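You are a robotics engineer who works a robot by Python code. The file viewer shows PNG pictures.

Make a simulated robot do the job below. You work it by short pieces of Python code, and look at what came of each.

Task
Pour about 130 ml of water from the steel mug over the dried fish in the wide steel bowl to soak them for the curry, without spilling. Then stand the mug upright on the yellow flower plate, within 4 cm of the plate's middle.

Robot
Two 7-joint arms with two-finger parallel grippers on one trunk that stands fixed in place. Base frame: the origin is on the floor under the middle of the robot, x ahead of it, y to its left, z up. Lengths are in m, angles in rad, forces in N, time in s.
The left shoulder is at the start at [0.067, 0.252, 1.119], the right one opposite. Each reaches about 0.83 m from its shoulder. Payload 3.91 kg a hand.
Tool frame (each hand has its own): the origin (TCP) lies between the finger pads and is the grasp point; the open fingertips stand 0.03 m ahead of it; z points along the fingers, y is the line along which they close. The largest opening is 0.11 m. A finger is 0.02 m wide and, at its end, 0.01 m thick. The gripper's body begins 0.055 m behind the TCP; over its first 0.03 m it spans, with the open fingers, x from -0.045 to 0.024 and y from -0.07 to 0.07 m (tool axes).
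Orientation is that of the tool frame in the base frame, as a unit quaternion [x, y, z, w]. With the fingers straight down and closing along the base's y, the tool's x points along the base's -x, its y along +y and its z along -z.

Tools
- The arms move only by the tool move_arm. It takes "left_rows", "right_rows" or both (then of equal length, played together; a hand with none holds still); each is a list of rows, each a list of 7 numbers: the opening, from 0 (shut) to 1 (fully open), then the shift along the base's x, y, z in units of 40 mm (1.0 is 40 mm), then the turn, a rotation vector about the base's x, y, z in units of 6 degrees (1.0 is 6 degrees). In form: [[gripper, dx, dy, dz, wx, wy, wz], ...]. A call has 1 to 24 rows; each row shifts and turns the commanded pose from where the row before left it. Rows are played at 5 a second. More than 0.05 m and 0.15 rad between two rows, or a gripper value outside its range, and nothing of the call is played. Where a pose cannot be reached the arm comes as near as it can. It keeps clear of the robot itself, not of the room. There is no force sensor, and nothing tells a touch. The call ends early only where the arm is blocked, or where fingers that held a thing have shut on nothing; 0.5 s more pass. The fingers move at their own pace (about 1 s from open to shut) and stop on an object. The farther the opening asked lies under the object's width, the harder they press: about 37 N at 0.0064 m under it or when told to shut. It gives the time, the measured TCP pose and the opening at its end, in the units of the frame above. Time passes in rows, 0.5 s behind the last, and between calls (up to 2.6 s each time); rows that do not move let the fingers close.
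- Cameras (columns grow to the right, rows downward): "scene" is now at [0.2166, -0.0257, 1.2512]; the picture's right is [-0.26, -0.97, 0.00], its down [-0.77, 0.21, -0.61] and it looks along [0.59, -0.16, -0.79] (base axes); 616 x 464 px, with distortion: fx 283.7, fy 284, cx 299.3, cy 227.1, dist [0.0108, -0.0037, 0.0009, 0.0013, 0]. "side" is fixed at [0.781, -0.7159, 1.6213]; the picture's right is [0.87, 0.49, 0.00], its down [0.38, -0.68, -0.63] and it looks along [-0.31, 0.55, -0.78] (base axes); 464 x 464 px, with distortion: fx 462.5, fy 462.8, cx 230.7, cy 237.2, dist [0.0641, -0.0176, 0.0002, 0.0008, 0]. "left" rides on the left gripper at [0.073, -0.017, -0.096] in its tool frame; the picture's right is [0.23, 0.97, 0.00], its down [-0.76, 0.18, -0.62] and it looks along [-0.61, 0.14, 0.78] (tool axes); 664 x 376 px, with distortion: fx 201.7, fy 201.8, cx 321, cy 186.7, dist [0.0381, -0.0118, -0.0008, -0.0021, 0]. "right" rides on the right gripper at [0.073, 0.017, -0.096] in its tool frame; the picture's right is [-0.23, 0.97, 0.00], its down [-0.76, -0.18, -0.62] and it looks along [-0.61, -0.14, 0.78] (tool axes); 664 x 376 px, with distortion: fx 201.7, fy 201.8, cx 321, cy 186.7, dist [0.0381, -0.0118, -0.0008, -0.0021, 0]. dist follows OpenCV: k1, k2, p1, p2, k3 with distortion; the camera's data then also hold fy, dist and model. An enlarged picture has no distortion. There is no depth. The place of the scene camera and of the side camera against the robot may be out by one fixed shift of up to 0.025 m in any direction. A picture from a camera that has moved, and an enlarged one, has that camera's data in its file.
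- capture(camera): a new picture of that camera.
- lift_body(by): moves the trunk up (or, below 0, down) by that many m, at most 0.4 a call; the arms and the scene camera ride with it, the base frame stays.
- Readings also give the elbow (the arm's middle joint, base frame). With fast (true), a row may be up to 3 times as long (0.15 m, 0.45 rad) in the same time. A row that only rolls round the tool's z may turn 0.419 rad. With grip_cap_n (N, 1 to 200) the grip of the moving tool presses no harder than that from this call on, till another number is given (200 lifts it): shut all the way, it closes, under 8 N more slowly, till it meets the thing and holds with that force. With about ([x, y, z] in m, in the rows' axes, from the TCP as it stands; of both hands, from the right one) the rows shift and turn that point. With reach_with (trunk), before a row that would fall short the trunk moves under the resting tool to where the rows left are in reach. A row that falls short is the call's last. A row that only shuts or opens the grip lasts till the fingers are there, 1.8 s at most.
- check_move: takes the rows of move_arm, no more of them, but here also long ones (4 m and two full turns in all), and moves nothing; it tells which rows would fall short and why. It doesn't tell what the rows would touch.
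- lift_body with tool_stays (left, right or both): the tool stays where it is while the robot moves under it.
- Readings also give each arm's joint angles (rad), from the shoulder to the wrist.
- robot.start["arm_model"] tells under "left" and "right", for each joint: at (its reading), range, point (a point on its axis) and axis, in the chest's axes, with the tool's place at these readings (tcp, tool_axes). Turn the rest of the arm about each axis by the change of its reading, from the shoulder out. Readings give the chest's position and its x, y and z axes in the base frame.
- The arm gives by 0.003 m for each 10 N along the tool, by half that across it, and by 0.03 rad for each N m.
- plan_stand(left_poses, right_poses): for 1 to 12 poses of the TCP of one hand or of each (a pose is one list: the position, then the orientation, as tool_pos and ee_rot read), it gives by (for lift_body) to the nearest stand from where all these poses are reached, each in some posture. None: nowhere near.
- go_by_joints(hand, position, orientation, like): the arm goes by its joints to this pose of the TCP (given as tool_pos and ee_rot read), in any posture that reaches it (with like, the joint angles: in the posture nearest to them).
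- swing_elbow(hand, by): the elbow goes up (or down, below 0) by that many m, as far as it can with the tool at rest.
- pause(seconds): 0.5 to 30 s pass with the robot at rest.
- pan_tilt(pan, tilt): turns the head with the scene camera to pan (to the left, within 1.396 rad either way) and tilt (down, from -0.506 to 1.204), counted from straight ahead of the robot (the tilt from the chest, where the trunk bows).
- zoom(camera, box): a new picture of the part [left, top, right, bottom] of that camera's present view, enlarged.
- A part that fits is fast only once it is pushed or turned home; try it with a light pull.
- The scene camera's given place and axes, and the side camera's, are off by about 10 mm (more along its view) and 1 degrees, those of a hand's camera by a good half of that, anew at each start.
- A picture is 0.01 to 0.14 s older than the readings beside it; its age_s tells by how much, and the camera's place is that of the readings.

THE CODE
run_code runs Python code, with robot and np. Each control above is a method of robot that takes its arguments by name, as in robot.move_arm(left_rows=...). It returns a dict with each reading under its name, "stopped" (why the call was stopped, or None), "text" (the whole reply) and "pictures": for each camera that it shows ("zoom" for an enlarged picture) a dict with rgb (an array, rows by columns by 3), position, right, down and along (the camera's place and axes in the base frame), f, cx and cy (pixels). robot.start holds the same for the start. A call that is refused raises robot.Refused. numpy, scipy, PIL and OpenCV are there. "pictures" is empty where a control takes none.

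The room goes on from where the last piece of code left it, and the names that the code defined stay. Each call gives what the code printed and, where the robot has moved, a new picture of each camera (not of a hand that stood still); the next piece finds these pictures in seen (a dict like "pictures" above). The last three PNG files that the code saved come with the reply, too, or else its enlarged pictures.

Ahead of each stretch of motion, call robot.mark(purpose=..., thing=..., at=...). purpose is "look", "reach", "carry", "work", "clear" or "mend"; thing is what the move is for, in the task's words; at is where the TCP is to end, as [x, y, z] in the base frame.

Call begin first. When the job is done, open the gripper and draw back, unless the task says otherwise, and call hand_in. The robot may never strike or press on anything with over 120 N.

Request:
begin()

```text
The code runs in /workdir/runs/start0.
time: 0.0
left_tool_pos: [0.4324, 0.0165, 1.177]
left_ee_rot: [0.0, 1.0, 0.0, 0.0]
left_grip_width: 0.1101
left_joint angles: [2.386, 0.195, -1.199, 1.545, 1.904, -1.993, 1.482]
left_elbow: [0.3796, 0.2866, 1.2348]
right_tool_pos: [0.4124, -0.3448, 1.1257]
right_ee_rot: [0.001, 1.0, 0.0, 0.0]
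right_grip_width: 0.11
right_joint angles: [0.192, 2.196, 0.592, 1.955, 2.197, -1.532, 0.653]
right_elbow: [0.1518, -0.5091, 1.3105]
trunk travel left (down, up): [-0.383, 0.131]
chest position: [0.0497, -0.0008, 1.1282]
chest axes: [[0.8803, -0.0002, -0.4745], [0.0002, 1.0, 0.0], [0.4745, -0.0001, 0.8803]]
head pan, tilt: [-0.262, 0.918]
at 0 s; pictures: scene, right, left, side
```

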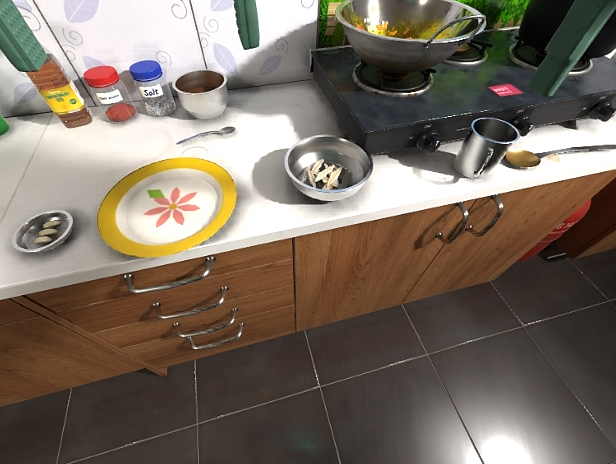

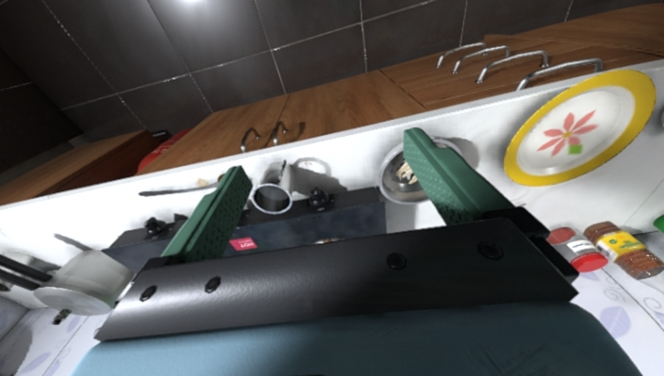

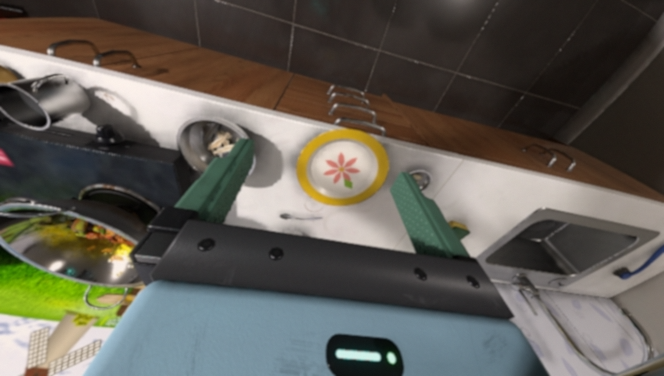

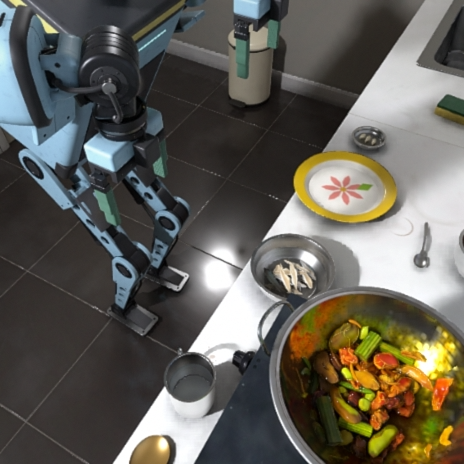

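```python
print(robot.start.keys())
for k,v in robot.start.items():
    if k not in('pictures',): print(k, v)
for k,v in robot.start['pictures'].items():
    print(k,{a:b for a,b in v.items() if a!='rgb'})
z1=robot.zoom(camera='scene',box=[435,100,545,190])
z2=robot.zoom(camera='side',box=[145,335,235,425])
z3=robot.zoom(camera='right',box=[230,145,320,225])
```

```text
dict_keys(['stopped', 'text', 'time', 'left_tool_pos', 'left_ee_rot', 'left_grip_width', 'left_joint angles', 'left_elbow', 'right_tool_pos', 'right_ee_rot', 'right_grip_width', 'right_joint angles', 'right_elbow', 'trunk travel left (down, up)', 'chest position', 'chest axes', 'head pan, tilt', 'pictures', 'arm_model'])
stopped None
text time: 0.0
left_tool_pos: [0.4324, 0.0165, 1.177]
left_ee_rot: [0.0, 1.0, 0.0, 0.0]
left_grip_width: 0.1101
left_joint angles: [2.386, 0.195, -1.199, 1.545, 1.904, -1.993, 1.482]
left_elbow: [0.3796, 0.2866, 1.2348]
right_tool_pos: [0.4124, -0.3448, 1.1257]
right_ee_rot: [0.001, 1.0, 0.0, 0.0]
right_grip_width: 0.11
right_joint angles: [0.192, 2.196, 0.592, 1.955, 2.197, -1.532, 0.653]
right_elbow: [0.1518, -0.5091, 1.3105]
trunk travel left (down, up): [-0.383, 0.131]
chest position: [0.0497, -0.0008, 1.1282]
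chest axes: [[0.8803, -0.0002, -0.4745], [0.0002, 1.0, 0.0], [0.4745, -0.0001, 0.8803]]
head pan, tilt: [-0.262, 0.918]
time 0.0
left_tool_pos [0.4324, 0.0165, 1.177]
left_ee_rot [0.0, 1.0, 0.0, 0.0]
left_grip_width 0.1101
left_joint angles [2.386, 0.195, -1.199, 1.545, 1.904, -1.993, 1.482]
left_elbow [0.3796, 0.2866, 1.2348]
right_tool_pos [0.4124, -0.3448, 1.1257]
right_ee_rot [0.001, 1.0, 0.0, 0.0]
right_grip_width 0.11
right_joint angles [0.192, 2.196, 0.592, 1.955, 2.197, -1.532, 0.653]
right_elbow [0.1518, -0.5091, 1.3105]
trunk travel left (down, up) [-0.383, 0.131]
chest position [0.0497, -0.0008, 1.1282]
chest axes [[0.8803, -0.0002, -0.4745], [0.0002, 1.0, 0.0], [0.4745, -0.0001, 0.8803]]
head pan, tilt [-0.262, 0.918]
arm_model {'left': {'at': [2.38517, 0.19495, -1.19869, 1.54479, 1.90346, -1.99282, 1.48248], 'range': [[-1.15192, 2.96706], [-0.40143, 2.56563], [-2.56563, 2.56563], [0.03491, 2.51327], [-2.86234, 2.86234], [-2.00713, 2.00713], [-3.00197, 3.00197]], 'point': [[0.02, 0.182, 0.0], [0.02, 0.252, 0.0], [0.0872, 0.2713, 0.0712], [0.2399, 0.289, 0.2489], [0.2481, 0.2062, 0.3092], [0.2224, 0.0164, 0.3926], [0.2485, 0.0164, 0.3442]], 'axis': [[0.0, -1.0, 0.0], [-0.7273, 0.0, 0.6863], [-0.6733, -0.1937, -0.7135], [0.7259, -0.3567, -0.5881], [0.1231, 0.9086, -0.3991], [-0.8767, -0.0889, -0.4728], [-0.4747, 0.0002, 0.8802]], 'slides': [False, False, False, False, False, False, False], 'tcp': [0.3125, 0.0164, 0.2254], 'tool_axes': [[-0.8802, -0.0007, -0.4747], [-0.0005, 1.0, -0.0005], [0.4747, -0.0002, -0.8802]]}, 'right': {'at': [0.19234, 2.19562, 0.59149, 1.95564, 2.19824, -1.53205, 0.65328], 'range': [[-1.15192, 2.96706], [-0.40143, 2.56563], [-2.56563, 2.56563], [0.03491, 2.51327], [-2.86234, 2.86234], [-2.00713, 2.00713], [-3.00197, 3.00197]], 'point':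 [[0.02, -0.182, 0.0], [0.02, -0.252, 0.0], [0.0088, -0.333, 0.0573], [0.0046, -0.5121, 0.2092], [0.0802, -0.4714, 0.2656], [0.23, -0.3446, 0.3373], [0.2561, -0.3446, 0.2889]], 'axis': [[0.0, -1.0, 0.0], [-0.9815, 0.0, -0.1912], [-0.1119, -0.811, 0.5742], [-0.676, 0.4856, 0.5543], [0.7171, 0.6068, 0.3429], [0.5343, -0.7945, 0.2886], [0.475, -0.0002, -0.88]], 'slides': [False, False, False, False, False, False, False], 'tcp': [0.3203, -0.3447, 0.1701], 'tool_axes': [[-0.88, 0.0007, -0.475], [0.0007, 1.0, 0.0001], [0.475, -0.0002, -0.88]]}}
scene {'position': array([ 0.2166, -0.0257,  1.2512]), 'right': array([-0.2596, -0.9657,  0.    ]), 'down': array([-0.7673,  0.2063, -0.6072]), 'along': array([ 0.5864, -0.1577, -0.7945]), 'f': 283.7, 'cx': 299.3, 'cy': 227.1, 'fy': 284.0, 'dist': array([ 0.0108, -0.0037,  0.0009,  0.0013,  0.    ]), 'model': 'radial', 'age_s': 0.131}
right {'position': array([ 0.3394, -0.3288,  1.222 ]), 'right': array([ 2.287e-01,  9.735e-01, -2.000e-04]), 'down': array([ 0.761 , -0.1786,  0.6237]), 'along': array([ 0.6071, -0.1427, -0.7817]), 'f': 201.7, 'cx': 321.0, 'cy': 186.7, 'fy': 201.8, 'dist': array([ 0.0381, -0.0118, -0.0008, -0.0021,  0.    ]), 'model': 'radial', 'age_s': 0.136}
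left {'position': array([ 3.6100e-01, -2.0000e-04,  1.2737e+00]), 'right': array([-0.227 ,  0.9739, -0.0019]), 'down': array([0.7612, 0.1787, 0.6234]), 'along': array([ 0.6074,  0.14  , -0.782 ]), 'f': 201.7, 'cx': 321.0, 'cy': 186.7, 'fy': 201.8, 'dist': array([ 0.0381, -0.0118, -0.0008, -0.0021,  0.    ]), 'model': 'radial', 'age_s': 0.122}
side {'position': array([ 0.781 , -0.7159,  1.6213]), 'right': array([0.8739, 0.4861, 0.    ]), 'down': array([ 0.3773, -0.6783, -0.6305]), 'along': array([-0.3065,  0.551 , -0.7762]), 'f': 462.5, 'cx': 230.7, 'cy': 237.2, 'fy': 462.8, 'dist': array([ 0.0641, -0.0176,  0.0002,  0.0008,  0.    ]), 'model': 'radial', 'age_s': 0.129}
at 0 s; pictures: 002_zoom.png, 003_zoom.png, 004_zoom.png
```

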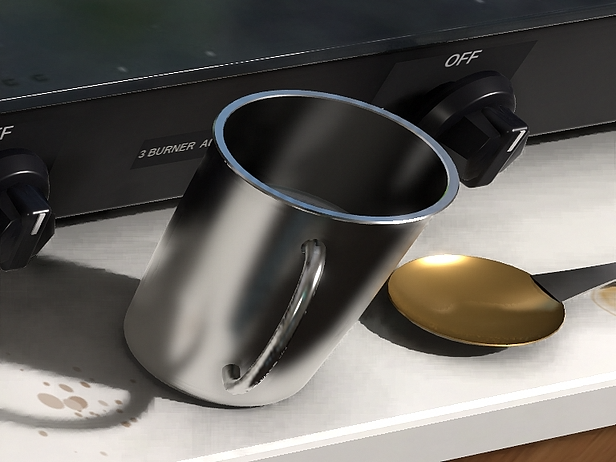

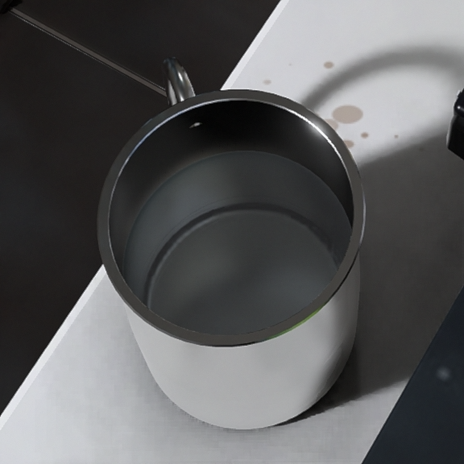

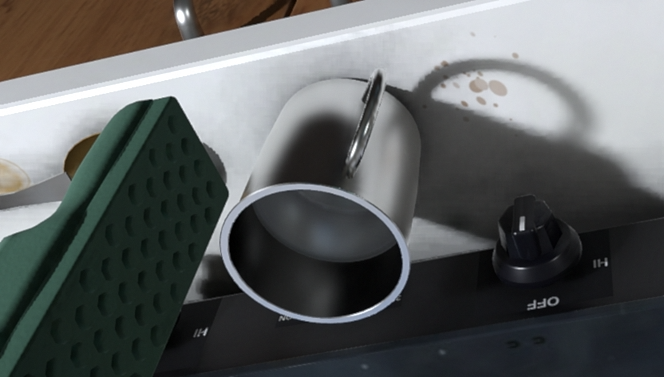

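```python
import cv2
from PIL import Image
from scipy.spatial.transform import Rotation as R
from scipy.optimize import least_squares
Z={}
for n,z in (('ms',z1),('md',z2),('mr',z3)):
    Z[n]=z['pictures']['zoom']; print({a:b for a,b in Z[n].items() if a!='rgb'}, Z[n]['rgb'].shape)
S=robot.start['pictures']
def K(c): return np.array([[c['f'],0,c['cx']],[0,c.get('fy',c['f']),c['cy']],[0,0,1.]])
def D(c): 
    d=c.get('dist',None)
    return np.zeros(5) if d is None else np.array(d,float)
def ray(c,u,v):
    p=cv2.undistortPoints(np.array([[[u,v]]],float),K(c),D(c))[0,0]
    d=p[0]*np.array(c['right'])+p[1]*np.array(c['down'])+np.array(c['along'])
    return np.array(c['position'],float),d/np.linalg.norm(d)
def proj(c,P):
    P=np.atleast_2d(P)-np.array(c['position'])
    Q=np.stack([P@c['right'],P@c['down'],P@c['along']],1)
    return cv2.projectPoints(Q,np.zeros(3),np.zeros(3),K(c),D(c))[0][:,0]
def onz(c,u,v,z):
    o,d=ray(c,u,v); return o+d*(z-o[2])/d[2]
def tri(obs):
    A=np.zeros((3,3));b=np.zeros(3);rs=[]
    for c,u,v in obs:
        o,d=ray(c,u,v);M=np.eye(3)-np.outer(d,d);A+=M;b+=M@o;rs.append((o,M))
    p=np.linalg.solve(A,b);return p,[round(float(np.linalg.norm(M@(p-o))),4) for o,M in rs]
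def zoom(n,cam,box):
    Z[n]=robot.zoom(camera=cam,box=box)['pictures']['zoom'];return Z[n]
zoom('bs','scene',[270,120,390,210]);zoom('bd','side',[240,220,345,325]);zoom('ml','left',[0,60,120,140]);
```

```text
{'position': array([ 0.2166, -0.0257,  1.2512]), 'right': array([-0.2596, -0.9657,  0.    ]), 'down': array([-0.7673,  0.2063, -0.6072]), 'along': array([ 0.5864, -0.1577, -0.7945]), 'f': 1463.2, 'cx': -668.1, 'cy': 652.6, 'age_s': 0.131} (462, 616, 3)
{'position': array([ 0.781 , -0.7159,  1.6213]), 'right': array([0.8739, 0.4861, 0.    ]), 'down': array([ 0.3773, -0.6783, -0.6305]), 'along': array([-0.3065,  0.551 , -0.7762]), 'f': 2396.4, 'cx': 441.9, 'cy': -501.5, 'age_s': 0.129} (464, 464, 3)
{'position': array([ 0.3394, -0.3288,  1.222 ]), 'right': array([ 2.287e-01,  9.735e-01, -2.000e-04]), 'down': array([ 0.761 , -0.1786,  0.6237]), 'along': array([ 0.6071, -0.1427, -0.7817]), 'f': 951.7, 'cx': 546.9, 'cy': 196.2, 'age_s': 0.136} (377, 664, 3)
at 0 s; pictures: 005_zoom.png, 006_zoom.png, 007_zoom.png
```

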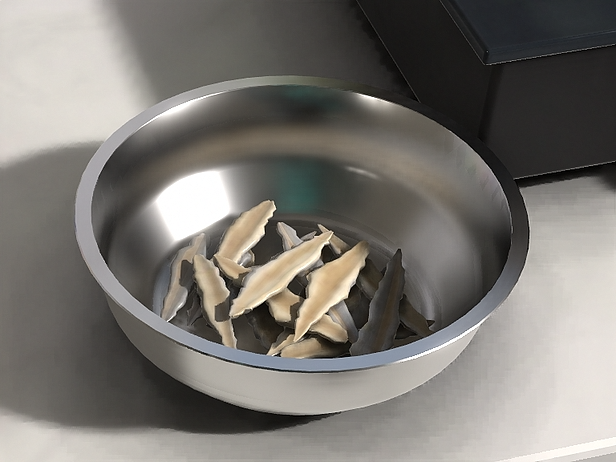

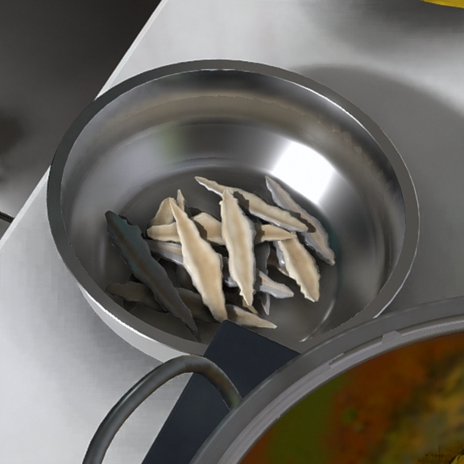

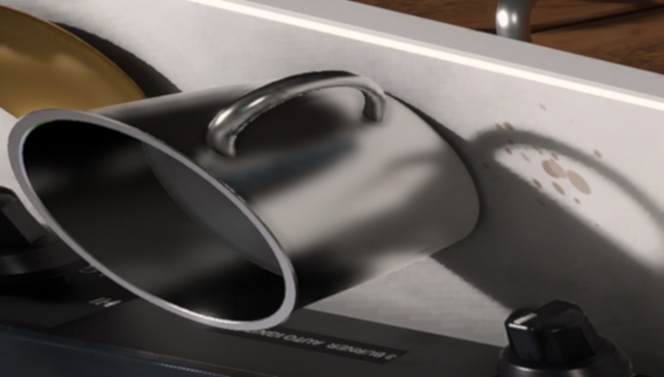

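```python
zoom('ps','scene',[85,145,250,268]);zoom('pd','side',[285,128,405,248]);zoom('pl','left',[265,120,425,211]);
```

```text
at 0 s; pictures: 008_zoom.png, 009_zoom.png, 010_zoom.png
```

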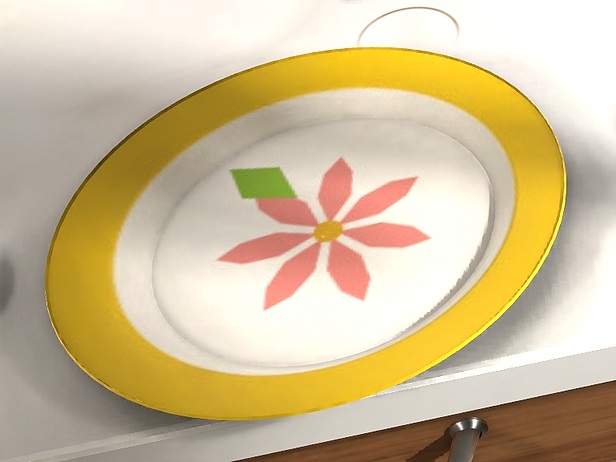

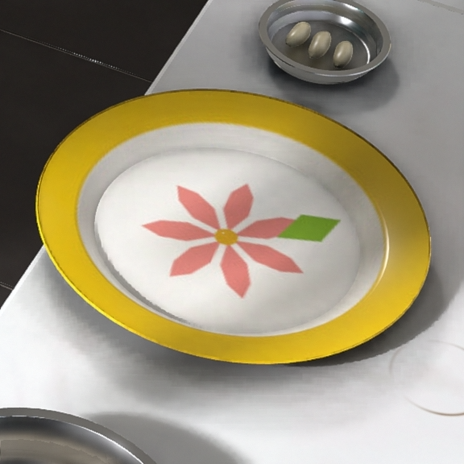

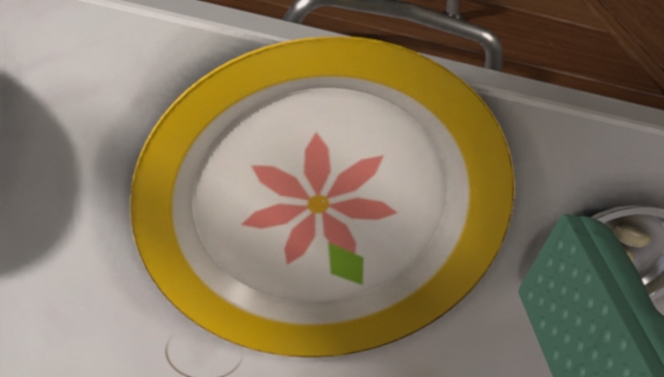

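```python
zoom('pr','right',[480,65,664,190]);zoom('br','right',[345,125,495,210]);zoom('bl','left',[145,110,285,190]);
```

```text
at 0 s; pictures: 011_zoom.png, 012_zoom.png, 013_zoom.png
```

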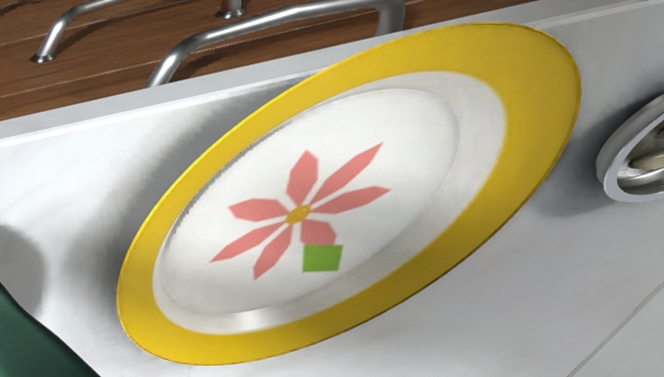

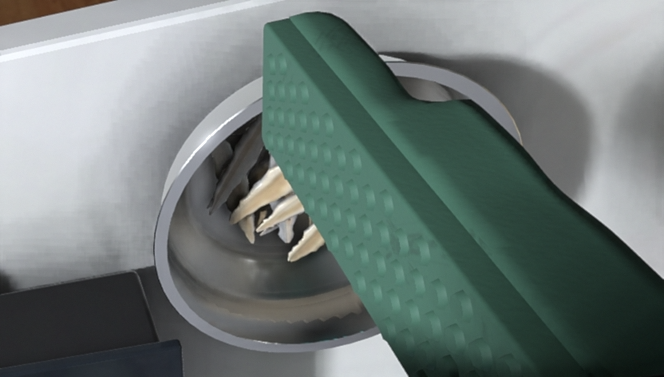

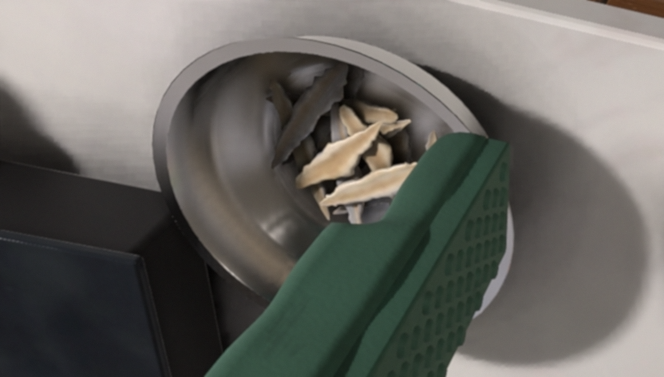

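```python
print(tri([(Z['ps'],328,231),(Z['pd'],226,237),(Z['pl'],318,204),(Z['pr'],298,214)]))
print(tri([(Z['pl'],318,204),(Z['pr'],298,214)]))
print(tri([(Z['ms'],76,402),(Z['md'],347,113),(Z['mr'],498,88),(Z['ml'],580,183)]))
print(tri([(Z['mr'],498,88),(Z['ml'],580,183)]))
zoom('fd_r','side',[75,130,185,240]);zoom('fd_l','side',[210,0,300,90]);zoom('fs_r','scene',[480,0,616,102]);
def tips(pos,q):
    Rm=R.from_quat(q).as_matrix()
    return np.array([np.array(pos)+Rm@np.array([x,y,0.03]) for y in(-.055,.055) for x in (-.01,.01)])
tr=tips(robot.start['right_tool_pos'],robot.start['right_ee_rot']);tl=tips(robot.start['left_tool_pos'],robot.start['left_ee_rot'])
print(tr,tl)
print(proj(Z['fd_r'],tr),proj(Z['fd_l'],tl),proj(Z['fs_r'],tr))
```

```text
(array([0.63284452, 0.11560095, 0.83022048]), [0.0063, 0.0074, 0.004, 0.0053])
(array([0.63302639, 0.11889087, 0.82845629]), [0.004, 0.004])
(array([ 0.57441927, -0.41243723,  0.82951294]), [0.0248, 0.0013, 0.0042, 0.0219])
(array([ 0.5944965 , -0.41508929,  0.7964531 ]), [0.001, 0.001])
[[ 0.42228998 -0.39981989  1.0957    ]
 [ 0.40229002 -0.39977989  1.0957    ]
 [ 0.42250998 -0.28982011  1.0957    ]
 [ 0.40251002 -0.28978011  1.0957    ]] [[ 0.4424 -0.0385  1.147 ]
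 [ 0.4224 -0.0385  1.147 ]
 [ 0.4424  0.0715  1.147 ]
 [ 0.4224  0.0715  1.147 ]]
[[203.66674719 400.1516501 ]
 [158.65853069 379.35622935]
 [379.78587756 210.28618865]
 [336.94092261 192.6894492 ]] [[201.90599687 398.56317457]
 [151.88936138 383.16367347]
 [337.40453279 255.45320599]
 [289.80137913 242.03921673]] [[499.07237503 427.87774523]
 [574.80025901 471.85111207]
 [ 97.6025622  493.61367796]
 [160.90526608 543.1612684 ]]
at 0 s; pictures: 014_zoom.png, 015_zoom.png, 016_zoom.png
```

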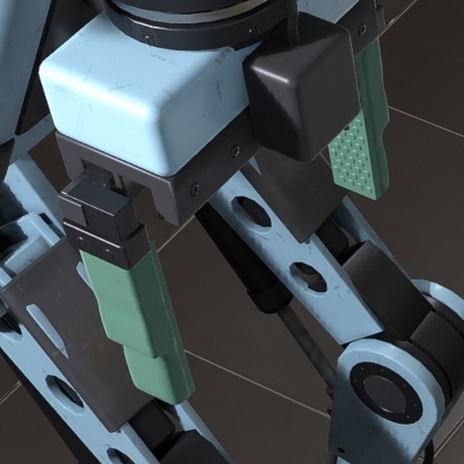

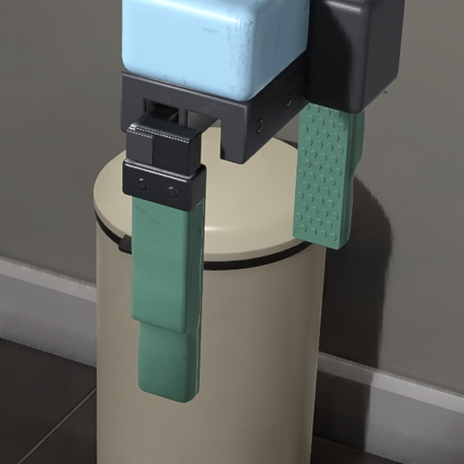

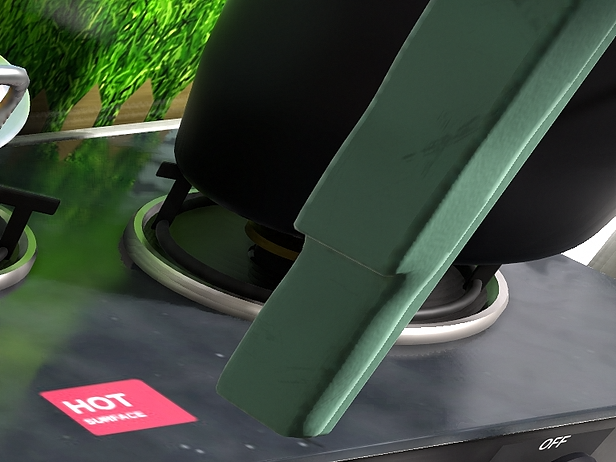

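```python
print(proj(Z['br'],tr),proj(Z['mr'],tr),proj(Z['bl'],tl),proj(Z['pl'],tl))
zoom('fs_l','scene',[205,0,285,60]);zoom('fs_l2','scene',[0,10,100,85]);zoom('sp_s','scene',[160,105,260,180]);
print(proj(Z['fs_l'],tl),proj(Z['fs_l2'],tl))
```

```text
[[-385.63854942  256.12062431]
 [-436.71051758  161.72188858]
 [ 253.56442173  132.49093281]
 [ 255.50633056   15.49483724]] [[247.04185136 178.20526521]
 [192.91580224  78.16152713]
 [924.46887546  47.18257323]
 [926.52690957 -76.80983675]] [[ 451.96354646  201.31752283]
 [ 450.70177242   75.2905102 ]
 [1134.7500251   335.48302957]
 [1190.27277071  233.84380225]] [[-92.60432222 135.85693497]
 [-93.71002225  25.41872122]
 [505.72549212 253.42695905]
 [554.38040125 164.35990527]]
[[ 261.0010394   611.68992034]
 [ 289.70726921  710.39657157]
 [-942.99263366  761.73306915]
 [-986.69259732  878.89394638]] [[1469.09894786  428.15781233]
 [1492.01725065  506.96262004]
 [ 507.86190156  547.94833649]
 [ 472.97299398  641.48651538]]
at 0 s; pictures: 017_zoom.png, 018_zoom.png, 019_zoom.png
```

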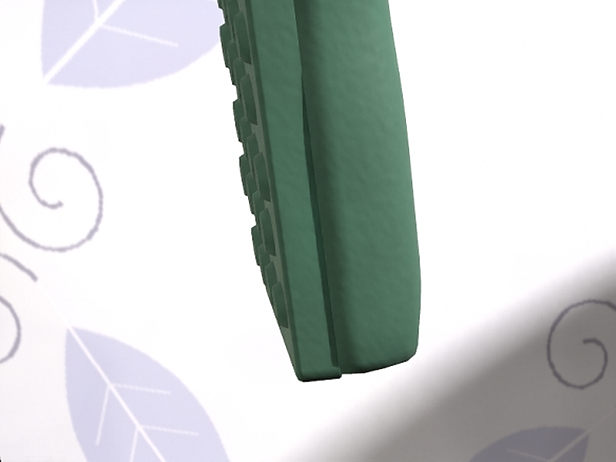

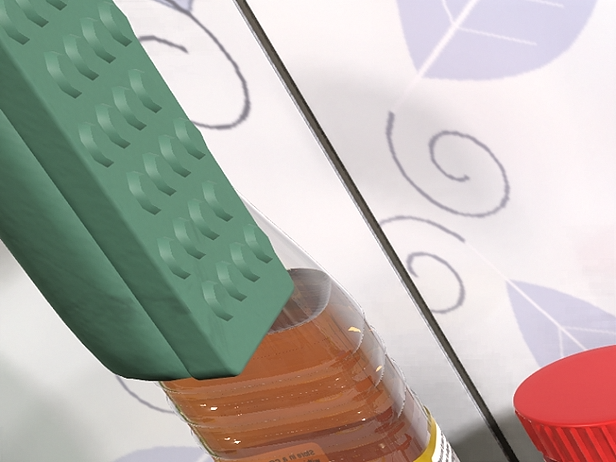

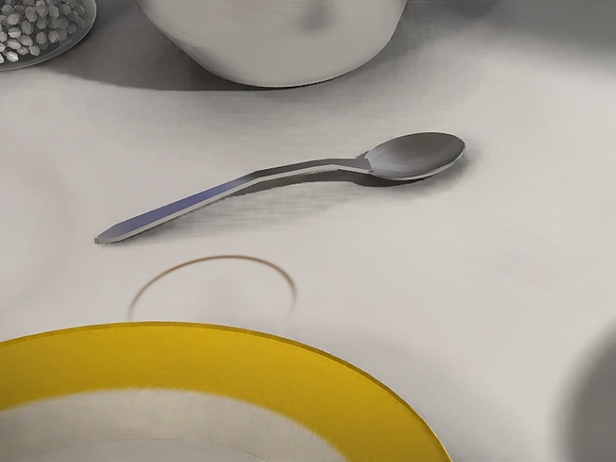

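```python
zoom('k_s','scene',[400,120,480,190]);zoom('k_d','side',[195,330,265,390]);zoom('k_r','right',[270,150,360,215]);
```

```text
at 0 s; pictures: 020_zoom.png, 021_zoom.png, 022_zoom.png
```

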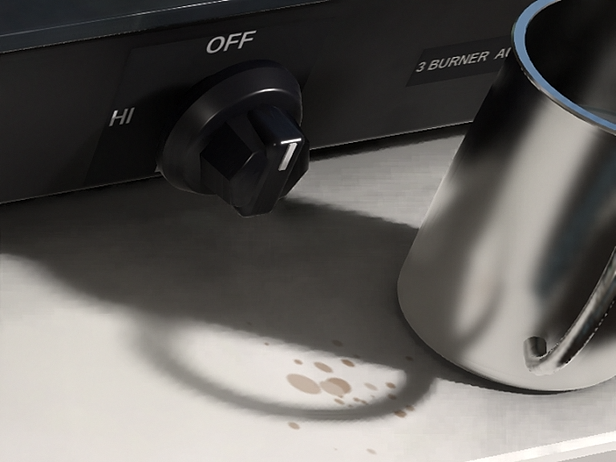

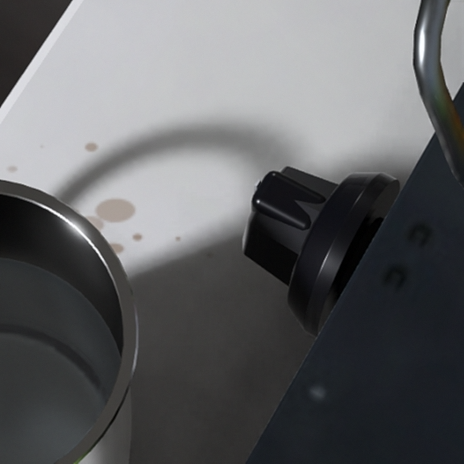

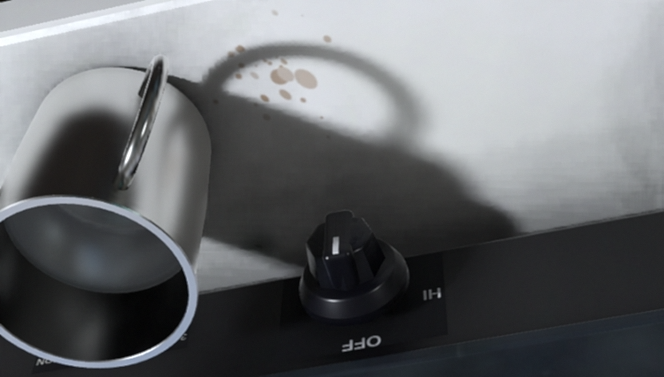

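```python
zoom('k_l','left',[60,75,170,150]);zoom('f_l2','left',[370,150,470,210]);zoom('f_r2','right',[180,150,280,210]);
print(proj(Z['f_l2'],tl),proj(Z['f_r2'],tr))
```

```text
[[-778.33935497   18.40144275]
 [-780.01398696 -148.86215613]
 [ 127.85782688  196.46648638]
 [ 201.54785616   61.57046215]] [[ 495.42702319  206.17928856]
 [ 423.17554394   72.63346019]
 [1399.70703939   31.2804466 ]
 [1402.45425651 -134.23385164]]
at 0 s; pictures: 023_zoom.png, 024_zoom.png, 025_zoom.png
```

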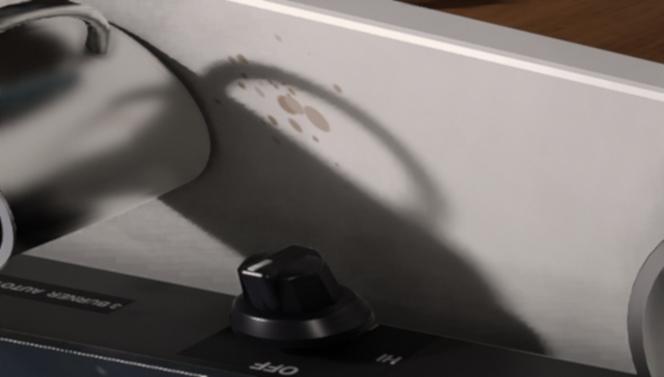

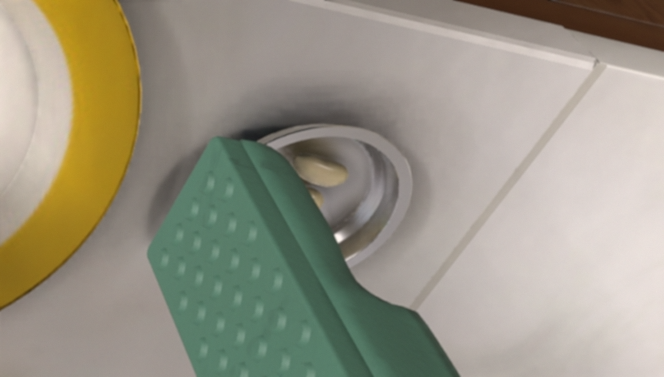

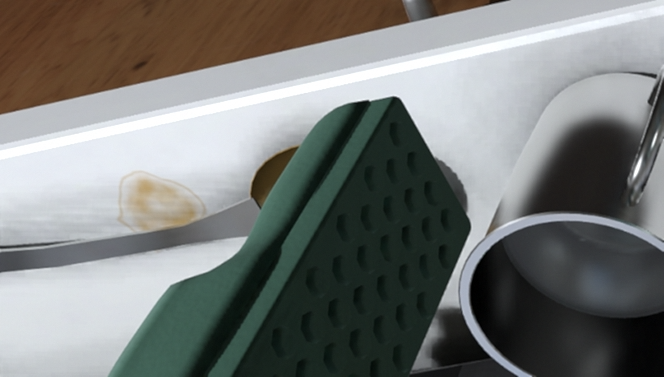

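```python
camof={}
for n,c in Z.items():
    for k,s in S.items():
        if np.allclose(c['position'],s['position'],atol=2e-3): camof[n]=k
pts={
'pc':[('ps',328,231),('pd',226,237),('pl',318,204),('pr',298,214)],
'leaf':[('ps',231,169),('pd',340,220),('pl',362,284),('pr',339,270)],
'p1':[('ps',343,157),('pd',303,273),('pl',287,264),('pr',254,279)],
'p2':[('ps',418,176),('pd',242,298),('pl',242,225),('pr',210,262)],
'p3':[('ps',430,238),('pd',170,275),('pl',251,166),('pr',229,207)],
'p4':[('ps',365,301),('pd',141,226),('pl',316,132),('pr',307,149)],
'p5':[('ps',265,310),('pd',177,185),('pl',383,155),('pr',383,142)],
'p6':[('ps',217,260),('pd',248,183),('pl',397,212),('pr',391,189)],
'st1':[('k_s',304,383),('k_d',115,210),('k_r',306,78.5),('k_l',317,118)],
'st2':[('k_s',294,425.5),('k_d',91,147),('k_r',327.5,39),('k_l',338,88.5)],
'st3':[('k_s',298,362),('k_d',137,237),('k_r',303.5,100),('k_l',315.5,139)],
'stove':[('bs',487,60),('bd',226,320),('br',180,342),('bl',140,257)],
'fish':[('bs',400,249),('bd',198,338),('br',209,213),('bl',273,170)],
'off':[('k_s',231,42),('k_r',361,344),('k_l',277,369)],
'hi':[('k_s',121,117),('k_r',432,294),('k_l',389,358)],
'knob':[('k_s',293,144),('k_r',336,245),('k_l',256,268)],
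}
del pts['knob']
# finger obs: (zoom, hand, sx(tool), sy, u,v)
fobs=[('fd_r','right',-1,1,375,200),('fd_r','right',1,1,333,183),('fd_l','left',-1,1,339,249),('fd_l','left',1,1,293,236),
('fs_r','right',1,1,329,434),('fs_l','left',1,-1,300,381),('fs_l2','left',1,1,240,378),('fs_l2','left',-1,1,295,285),
('br','right',1,1,264,22),('br','right',-1,1,262,143),('f_r2','right',1,-1,398,96),('f_r2','right',-1,-1,471,226),
('f_l2','left',1,1,215,136),('f_l2','left',-1,1,147,254),('bl','left',1,-1,510,141),('bl','left',-1,-1,507,256)]
cams=['scene','side','left','right']
def corr(c,p):
    # p: shift (cam axes), rot (cam axes)
    M=np.stack([c['right'],c['down'],c['along']],1); U,_,Vt=np.linalg.svd(M);M=U@Vt
    M2=M@R.from_rotvec(p[3:6]).as_matrix()
    d=dict(c);d['position']=np.array(c['position'])+M@p[:3];d['right'],d['down'],d['along']=M2.T
    return d
names=list(pts)
def res(x,verbose=False):
    cp={k:x[6*i:6*i+6] for i,k in enumerate(cams)}
    fg=x[24:27];P=x[27:].reshape(-1,3);r=[]
    CZ={n:corr(Z[n],cp[camof[n]]) for n in camof}
    for k in cams:
        s=(0.02,0.017) if k in('scene','side') else (0.005,0.01)
        r+=list(cp[k][:3]/s[0])+list(cp[k][3:]/s[1])
    r+=list((fg-[.01,.055,.03])/[.0005,.0005,.001])
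    for n,p in zip(names,P):
        for z,u,v in pts[n]:
            e=proj(CZ[z],p)[0]-[u,v];r+=list(e/1.5)
            if verbose and np.abs(e).max()>2:print(n,z,e.round(1))
    for z,h,sx,sy,u,v in fobs:
        p=np.array(robot.start[h+'_tool_pos'])+R.from_quat(robot.start[h+'_ee_rot']).apply(fg*[sx,sy,1])
        e=proj(CZ[z],p)[0]-[u,v];dist=np.linalg.norm(p-CZ[z]['position']);r+=list(e/(0.0007*Z[z]['f']/dist))
        if verbose:print(z,e.round(1))
    r+=list((P[1:8,2]-P[0,2])/0.0005)+list((P[9:11,2]-P[8,2])/0.0005)
    return np.array(r)
x0=np.concatenate([np.zeros(24),[.01,.055,.03]]+[tri([(Z[z],u,v) for z,u,v in pts[n]])[0] for n in names])
sol=least_squares(res,x0,x_scale=0.01,loss='soft_l1');res(sol.x,True)
np.set_printoptions(precision=4,suppress=True,linewidth=150)
CP={k:sol.x[6*i:6*i+6] for i,k in enumerate(cams)};print(CP,sol.x[24:27],sol.cost)
cov=np.linalg.inv(sol.jac.T@sol.jac);sd=np.sqrt(np.diag(cov))
for n,p,s in zip(names,sol.x[27:].reshape(-1,3),sd[27:].reshape(-1,3)):print(n,p,s)
```

```text
stove bd [-2.1  1.1]
fd_r [0.3 0.2]
fd_r [ 0.3 -0.1]
fd_l [ 0.3 -0.2]
fd_l [-0.5 -0.3]
fs_r [ 0.7 -0.1]
fs_l [-1.   5.3]
fs_l2 [-1.6 -1.2]
fs_l2 [ 2.  -0.2]
br [-0.3  1.1]
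br [ 0.2 -1.7]
f_r2 [-1.2 -0.9]
f_r2 [1.6 1.7]
f_l2 [-0.4 -0.7]
f_l2 [-1.3  0.6]
bl [0.9 2.4]
bl [ 0.1 -2.7]
{'scene': array([-0.0069,  0.0096,  0.0343,  0.0043,  0.0021, -0.0042]), 'side': array([ 0.0054,  0.0079,  0.0047,  0.0072, -0.0049, -0.0038]), 'left': array([-0.0045, -0.0062, -0.0109,  0.0051, -0.0042, -0.0057]), 'right': array([ 0.0023, -0.0023,  0.0041,  0.0008, -0.0088,  0.0031])} [0.0098 0.0556 0.0298] 14.893448937203217
pc [0.6292 0.1107 0.8254] [0.0021 0.0015 0.0026]
leaf [0.6858 0.1597 0.8255] [0.0023 0.0019 0.0026]
p1 [0.6809 0.1039 0.8253] [0.0023 0.0016 0.0026]
p2 [0.6565 0.0664 0.8254] [0.0022 0.0014 0.0026]
p3 [0.6117 0.0623 0.8254] [0.002  0.0013 0.0026]
p4 [0.5794 0.0942 0.8254] [0.0019 0.0014 0.0026]
p5 [0.5855 0.1391 0.8254] [0.0019 0.0016 0.0026]
p6 [0.6236 0.1626 0.8253] [0.0021 0.0018 0.0026]
st1 [ 0.5751 -0.4104  0.8218] [0.0019 0.001  0.0023]
st2 [ 0.5596 -0.3974  0.8217] [0.0018 0.001  0.0022]
st3 [ 0.5844 -0.4141  0.8218] [0.0019 0.0011 0.0023]
stove [ 0.6566 -0.2659  0.9015] [0.0017 0.0007 0.0021]
fish [ 0.6379 -0.235   0.8326] [0.002  0.0008 0.0024]
off [ 0.6606 -0.4085  0.8868] [0.0023 0.0012 0.0025]
hi [ 0.6598 -0.3787  0.8657] [0.0022 0.0011 0.0025]
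at 0 s; pictures: none, as the robot has not moved
```

```python
from scipy.ndimage import map_coordinates, gaussian_filter
def CZ(n): return corr(Z[n],CP[camof[n]])
def zoom(n,cam,box):
    Z[n]=robot.zoom(camera=cam,box=[int(round(b)) for b in box])['pictures']['zoom'];camof[n]=cam;return CZ(n)
def circ(c,r,n=180,Rm=np.eye(3)):
    a=np.linspace(0,2*np.pi,n,endpoint=False)
    return np.array(c)+np.stack([r*np.cos(a),r*np.sin(a),0*a],1)@Rm.T
def fitc(obs,x0):
    def f(x):
        r=[]
        for z,L in obs.items():
            c=CZ(z)
            for u,v in L:
                p=onz(c,u,v,x[2]);r.append(np.hypot(*(p[:2]-x[:2]))-x[3])
        return np.array(r)*1000
    s=least_squares(f,x0,x_scale=0.01);return s.x,np.round(s.fun,1)
mo={'ms':[(212,135),(290,90),(460,183),(375,224),(300,208),(350,99)],
'md':[(97,215),(235,89),(366,220),(235,346)],
'mr':[(220,245),(300,183),(411,262),(330,323)],
'ml':[(8,150),(55,109),(297,290),(245,330)]}
mug,r=fitc(mo,[.58,-.48,.92,.042]);print(mug,r)
bo={'bs':[(75,212),(285,76),(529,230),(310,372)],'bd':[(47,200),(215,59),(420,215)],'br':[(154,250),(290,352)],'bl':[(152,140),(275,37)]}
bowl,r=fitc(bo,[.6,-.18,.88,.08]);print(bowl,r)
po={'ps':[(45,285),(375,47),(566,180),(225,420)],'pd':[(36,205),(195,89),(432,245),(260,364)],'pl':[(131,205),(330,37),(515,185),(310,356)]}
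plate,r=fitc(po,[.63,.11,.84,.11]);print(plate,r)
def overlay(n,curves,fn,sc=2,gam=1.0,c=None):
    c=c or CZ(n);im=(255*(c['rgb']/255.)**gam).astype(np.uint8)
    im=cv2.resize(im,None,fx=sc,fy=sc,interpolation=cv2.INTER_CUBIC)
    for P,col in curves:
        for u,v in proj(c,P):
            if abs(u)<5000 and abs(v)<5000: cv2.circle(im,(int(round((u+.5)*sc-.5)),int(round((v+.5)*sc-.5))),1,col,-1)
    Image.fromarray(im).save(fn)
for n in('ms','md','mr'):
    overlay(n,[(circ(mug[:3],mug[3],90),(255,0,0)),(circ([*mug[:2],.8218],mug[3],90),(0,255,0))],n+'.png',gam=.6)
```

```text
[ 0.5853 -0.4905  0.9129  0.0408] [ 0.2  0.2  0.4  0.5  0.1  0.  -0.2 -0.2  0.4 -0.2 -0.3 -0.5  0.2 -0.1  0.3 -0.1 -0.4 -0.3]
[ 0.6278 -0.1869  0.8705  0.0829] [ 0.  -0.1 -0.1  0.  -0.   0.   0.   0.  -0.   0.2 -0.1]
[0.6295 0.1111 0.8421 0.1194] [-0.2  0.6 -0.1  0.2  0.1  0.6  0.2  0.6 -0.5 -0.5 -0.2 -0.9]
at 0 s; pictures: ms.png, md.png, mr.png
```

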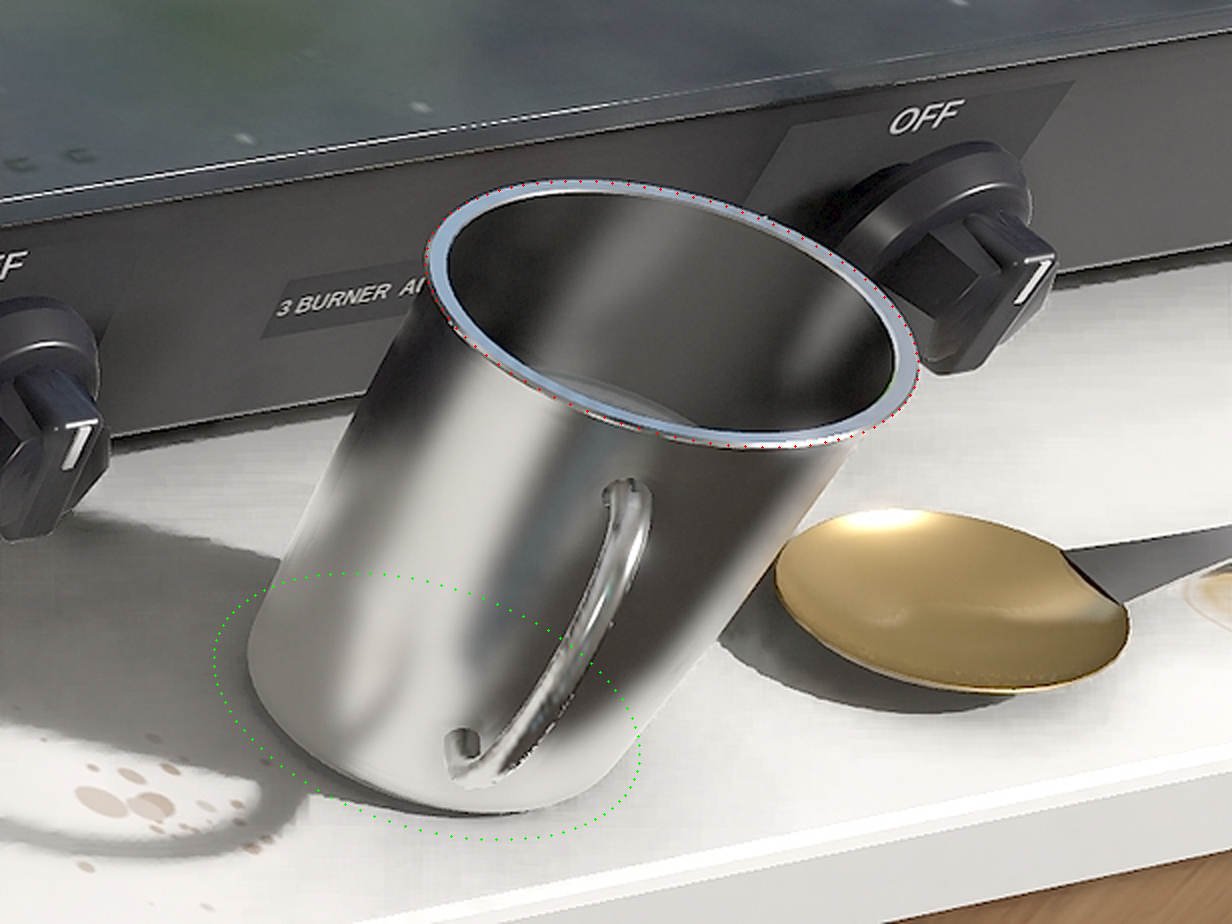

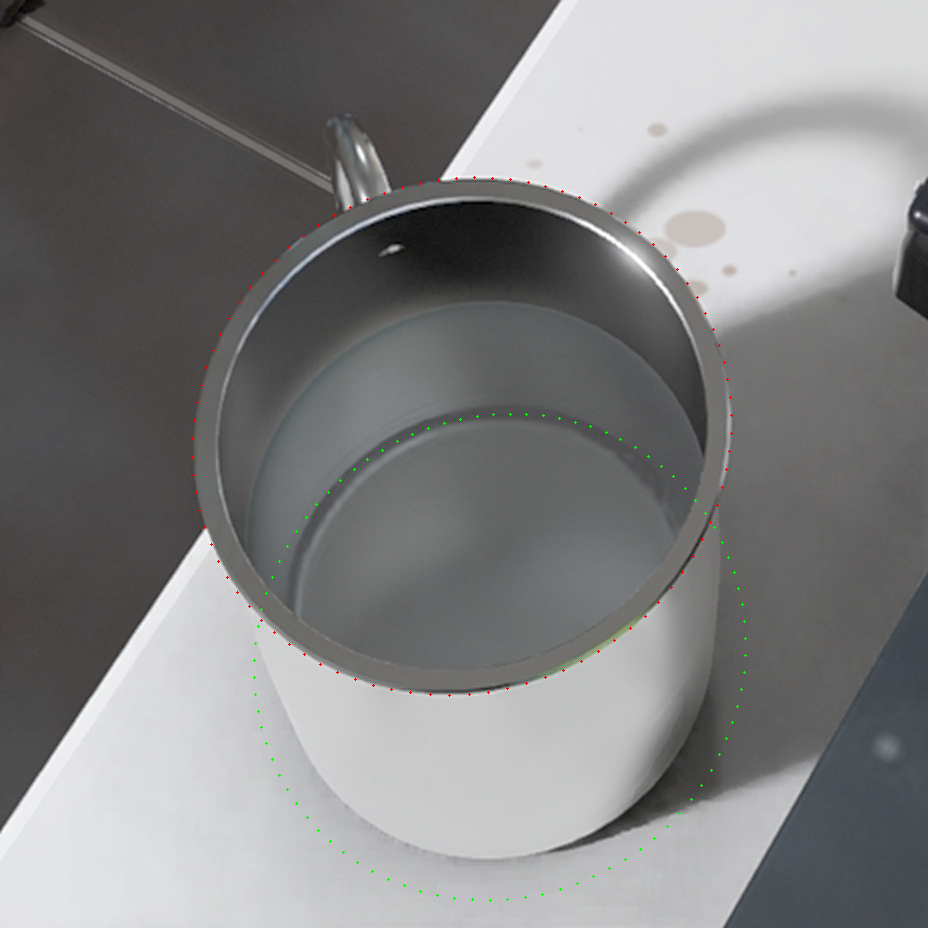

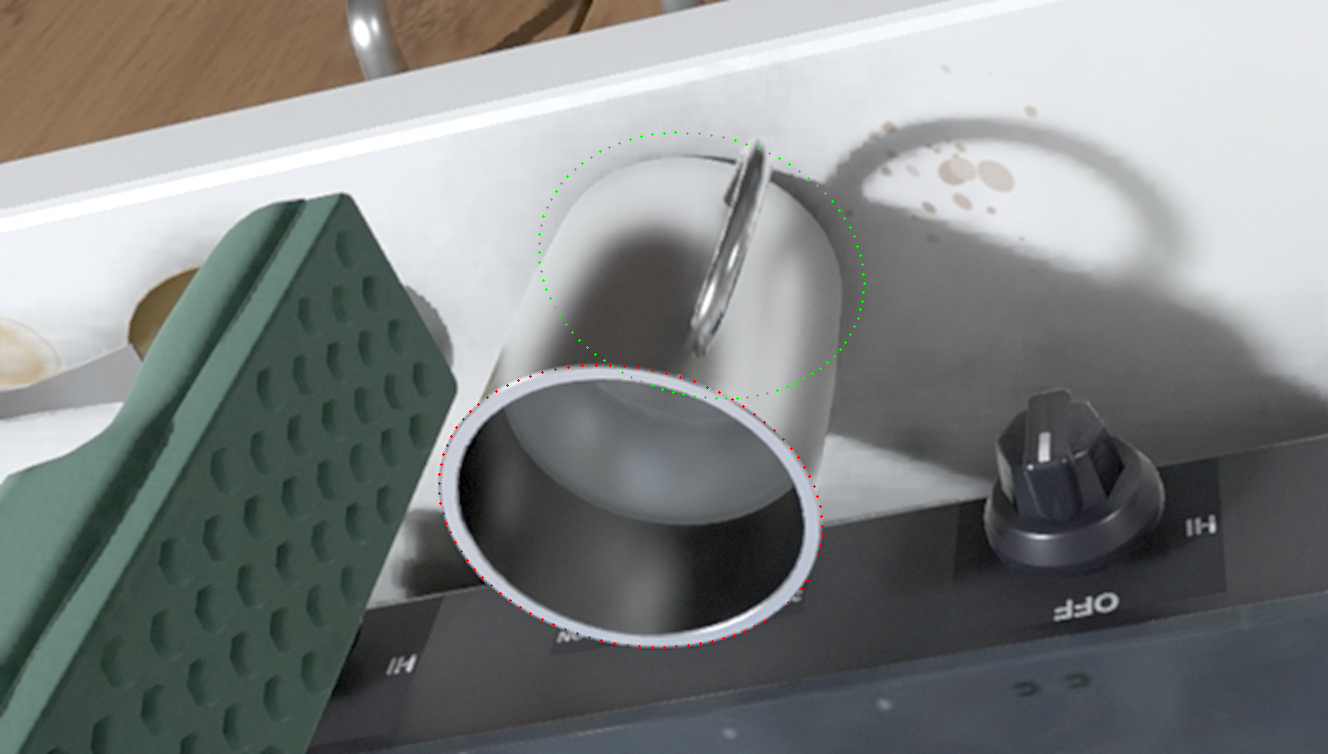

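```python
h=lambda L:[((u+.5)/2-.5,(v+.5)/2-.5) for u,v in L]
mi={'ms':h([(447,257),(580,194),(896,370),(755,433),(540,374)]),'md':h([(219,440),(470,202),(706,430),(450,669)]),'mr':h([(459,488),(605,379),(803,520),(660,634)])}
print(fitc(mi,mug))
wl={'ms':h([(545,373),(620,391),(690,423)]),'md':h([(247,520),(270,434),(330,357),(400,316),(485,301),(580,322),(660,385),(700,460)]),'mr':h([(508,410),(560,482),(620,514),(690,524),(750,512),(792,488)]),'ml':[(143,145),(175,200),(230,250),(280,275)]}
print(fitc(wl,[.585,-.49,.87,.036]))
def fitzr(obs,cen,x0):
    def f(x):
        return np.array([np.hypot(*(onz(CZ(z),u,v,x[0])[:2]-cen))-x[1] for z,L in obs.items() for u,v in L])*1000
    s=least_squares(f,x0,x_scale=0.01);return s.x,np.round(s.fun,1)
print(fitzr(wl,mug[:2],[.87,.036]))
zoom('md6','side',[152,346,229,423]);zoom('mr6','right',[240,158,305,220]);zoom('ms6','scene',[445,112,530,185])
for n in('md6','mr6','ms6'): overlay(n,[],n+'.png',gam=.55);print(Z[n]['f'])
```

```text
(array([ 0.5853, -0.4906,  0.9128,  0.0369]), array([ 0.3, -0.3,  0.6, -0.1, -0.3, -0.1, -0.1,  0.2,  0. , -0.3,  0.2, -0. , -0.1]))
(array([ 0.5851, -0.4905,  0.8761,  0.0366]), array([-1.3, -0.6, -0.1, -0.3,  0. ,  0.4,  0.4,  0.1, -0.3, -0.6, -0.3, -0.6, -0.3,  0.2,  0.2,  0.1,  0.5,  0.3,  0.4,  1.5,  0.5]))
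(array([0.8759, 0.0367]), array([-1.3, -0.6,  0. , -0.2,  0.3,  0.6,  0.6,  0.2, -0.3, -0.7, -0.5, -0.6, -0.4,  0. , -0. , -0.2,  0.2,  0.5,  0.4,  1.4,  0.4]))
2801.6
1227.0
1805.0
at 0 s; pictures: md6.png, mr6.png, ms6.png
```

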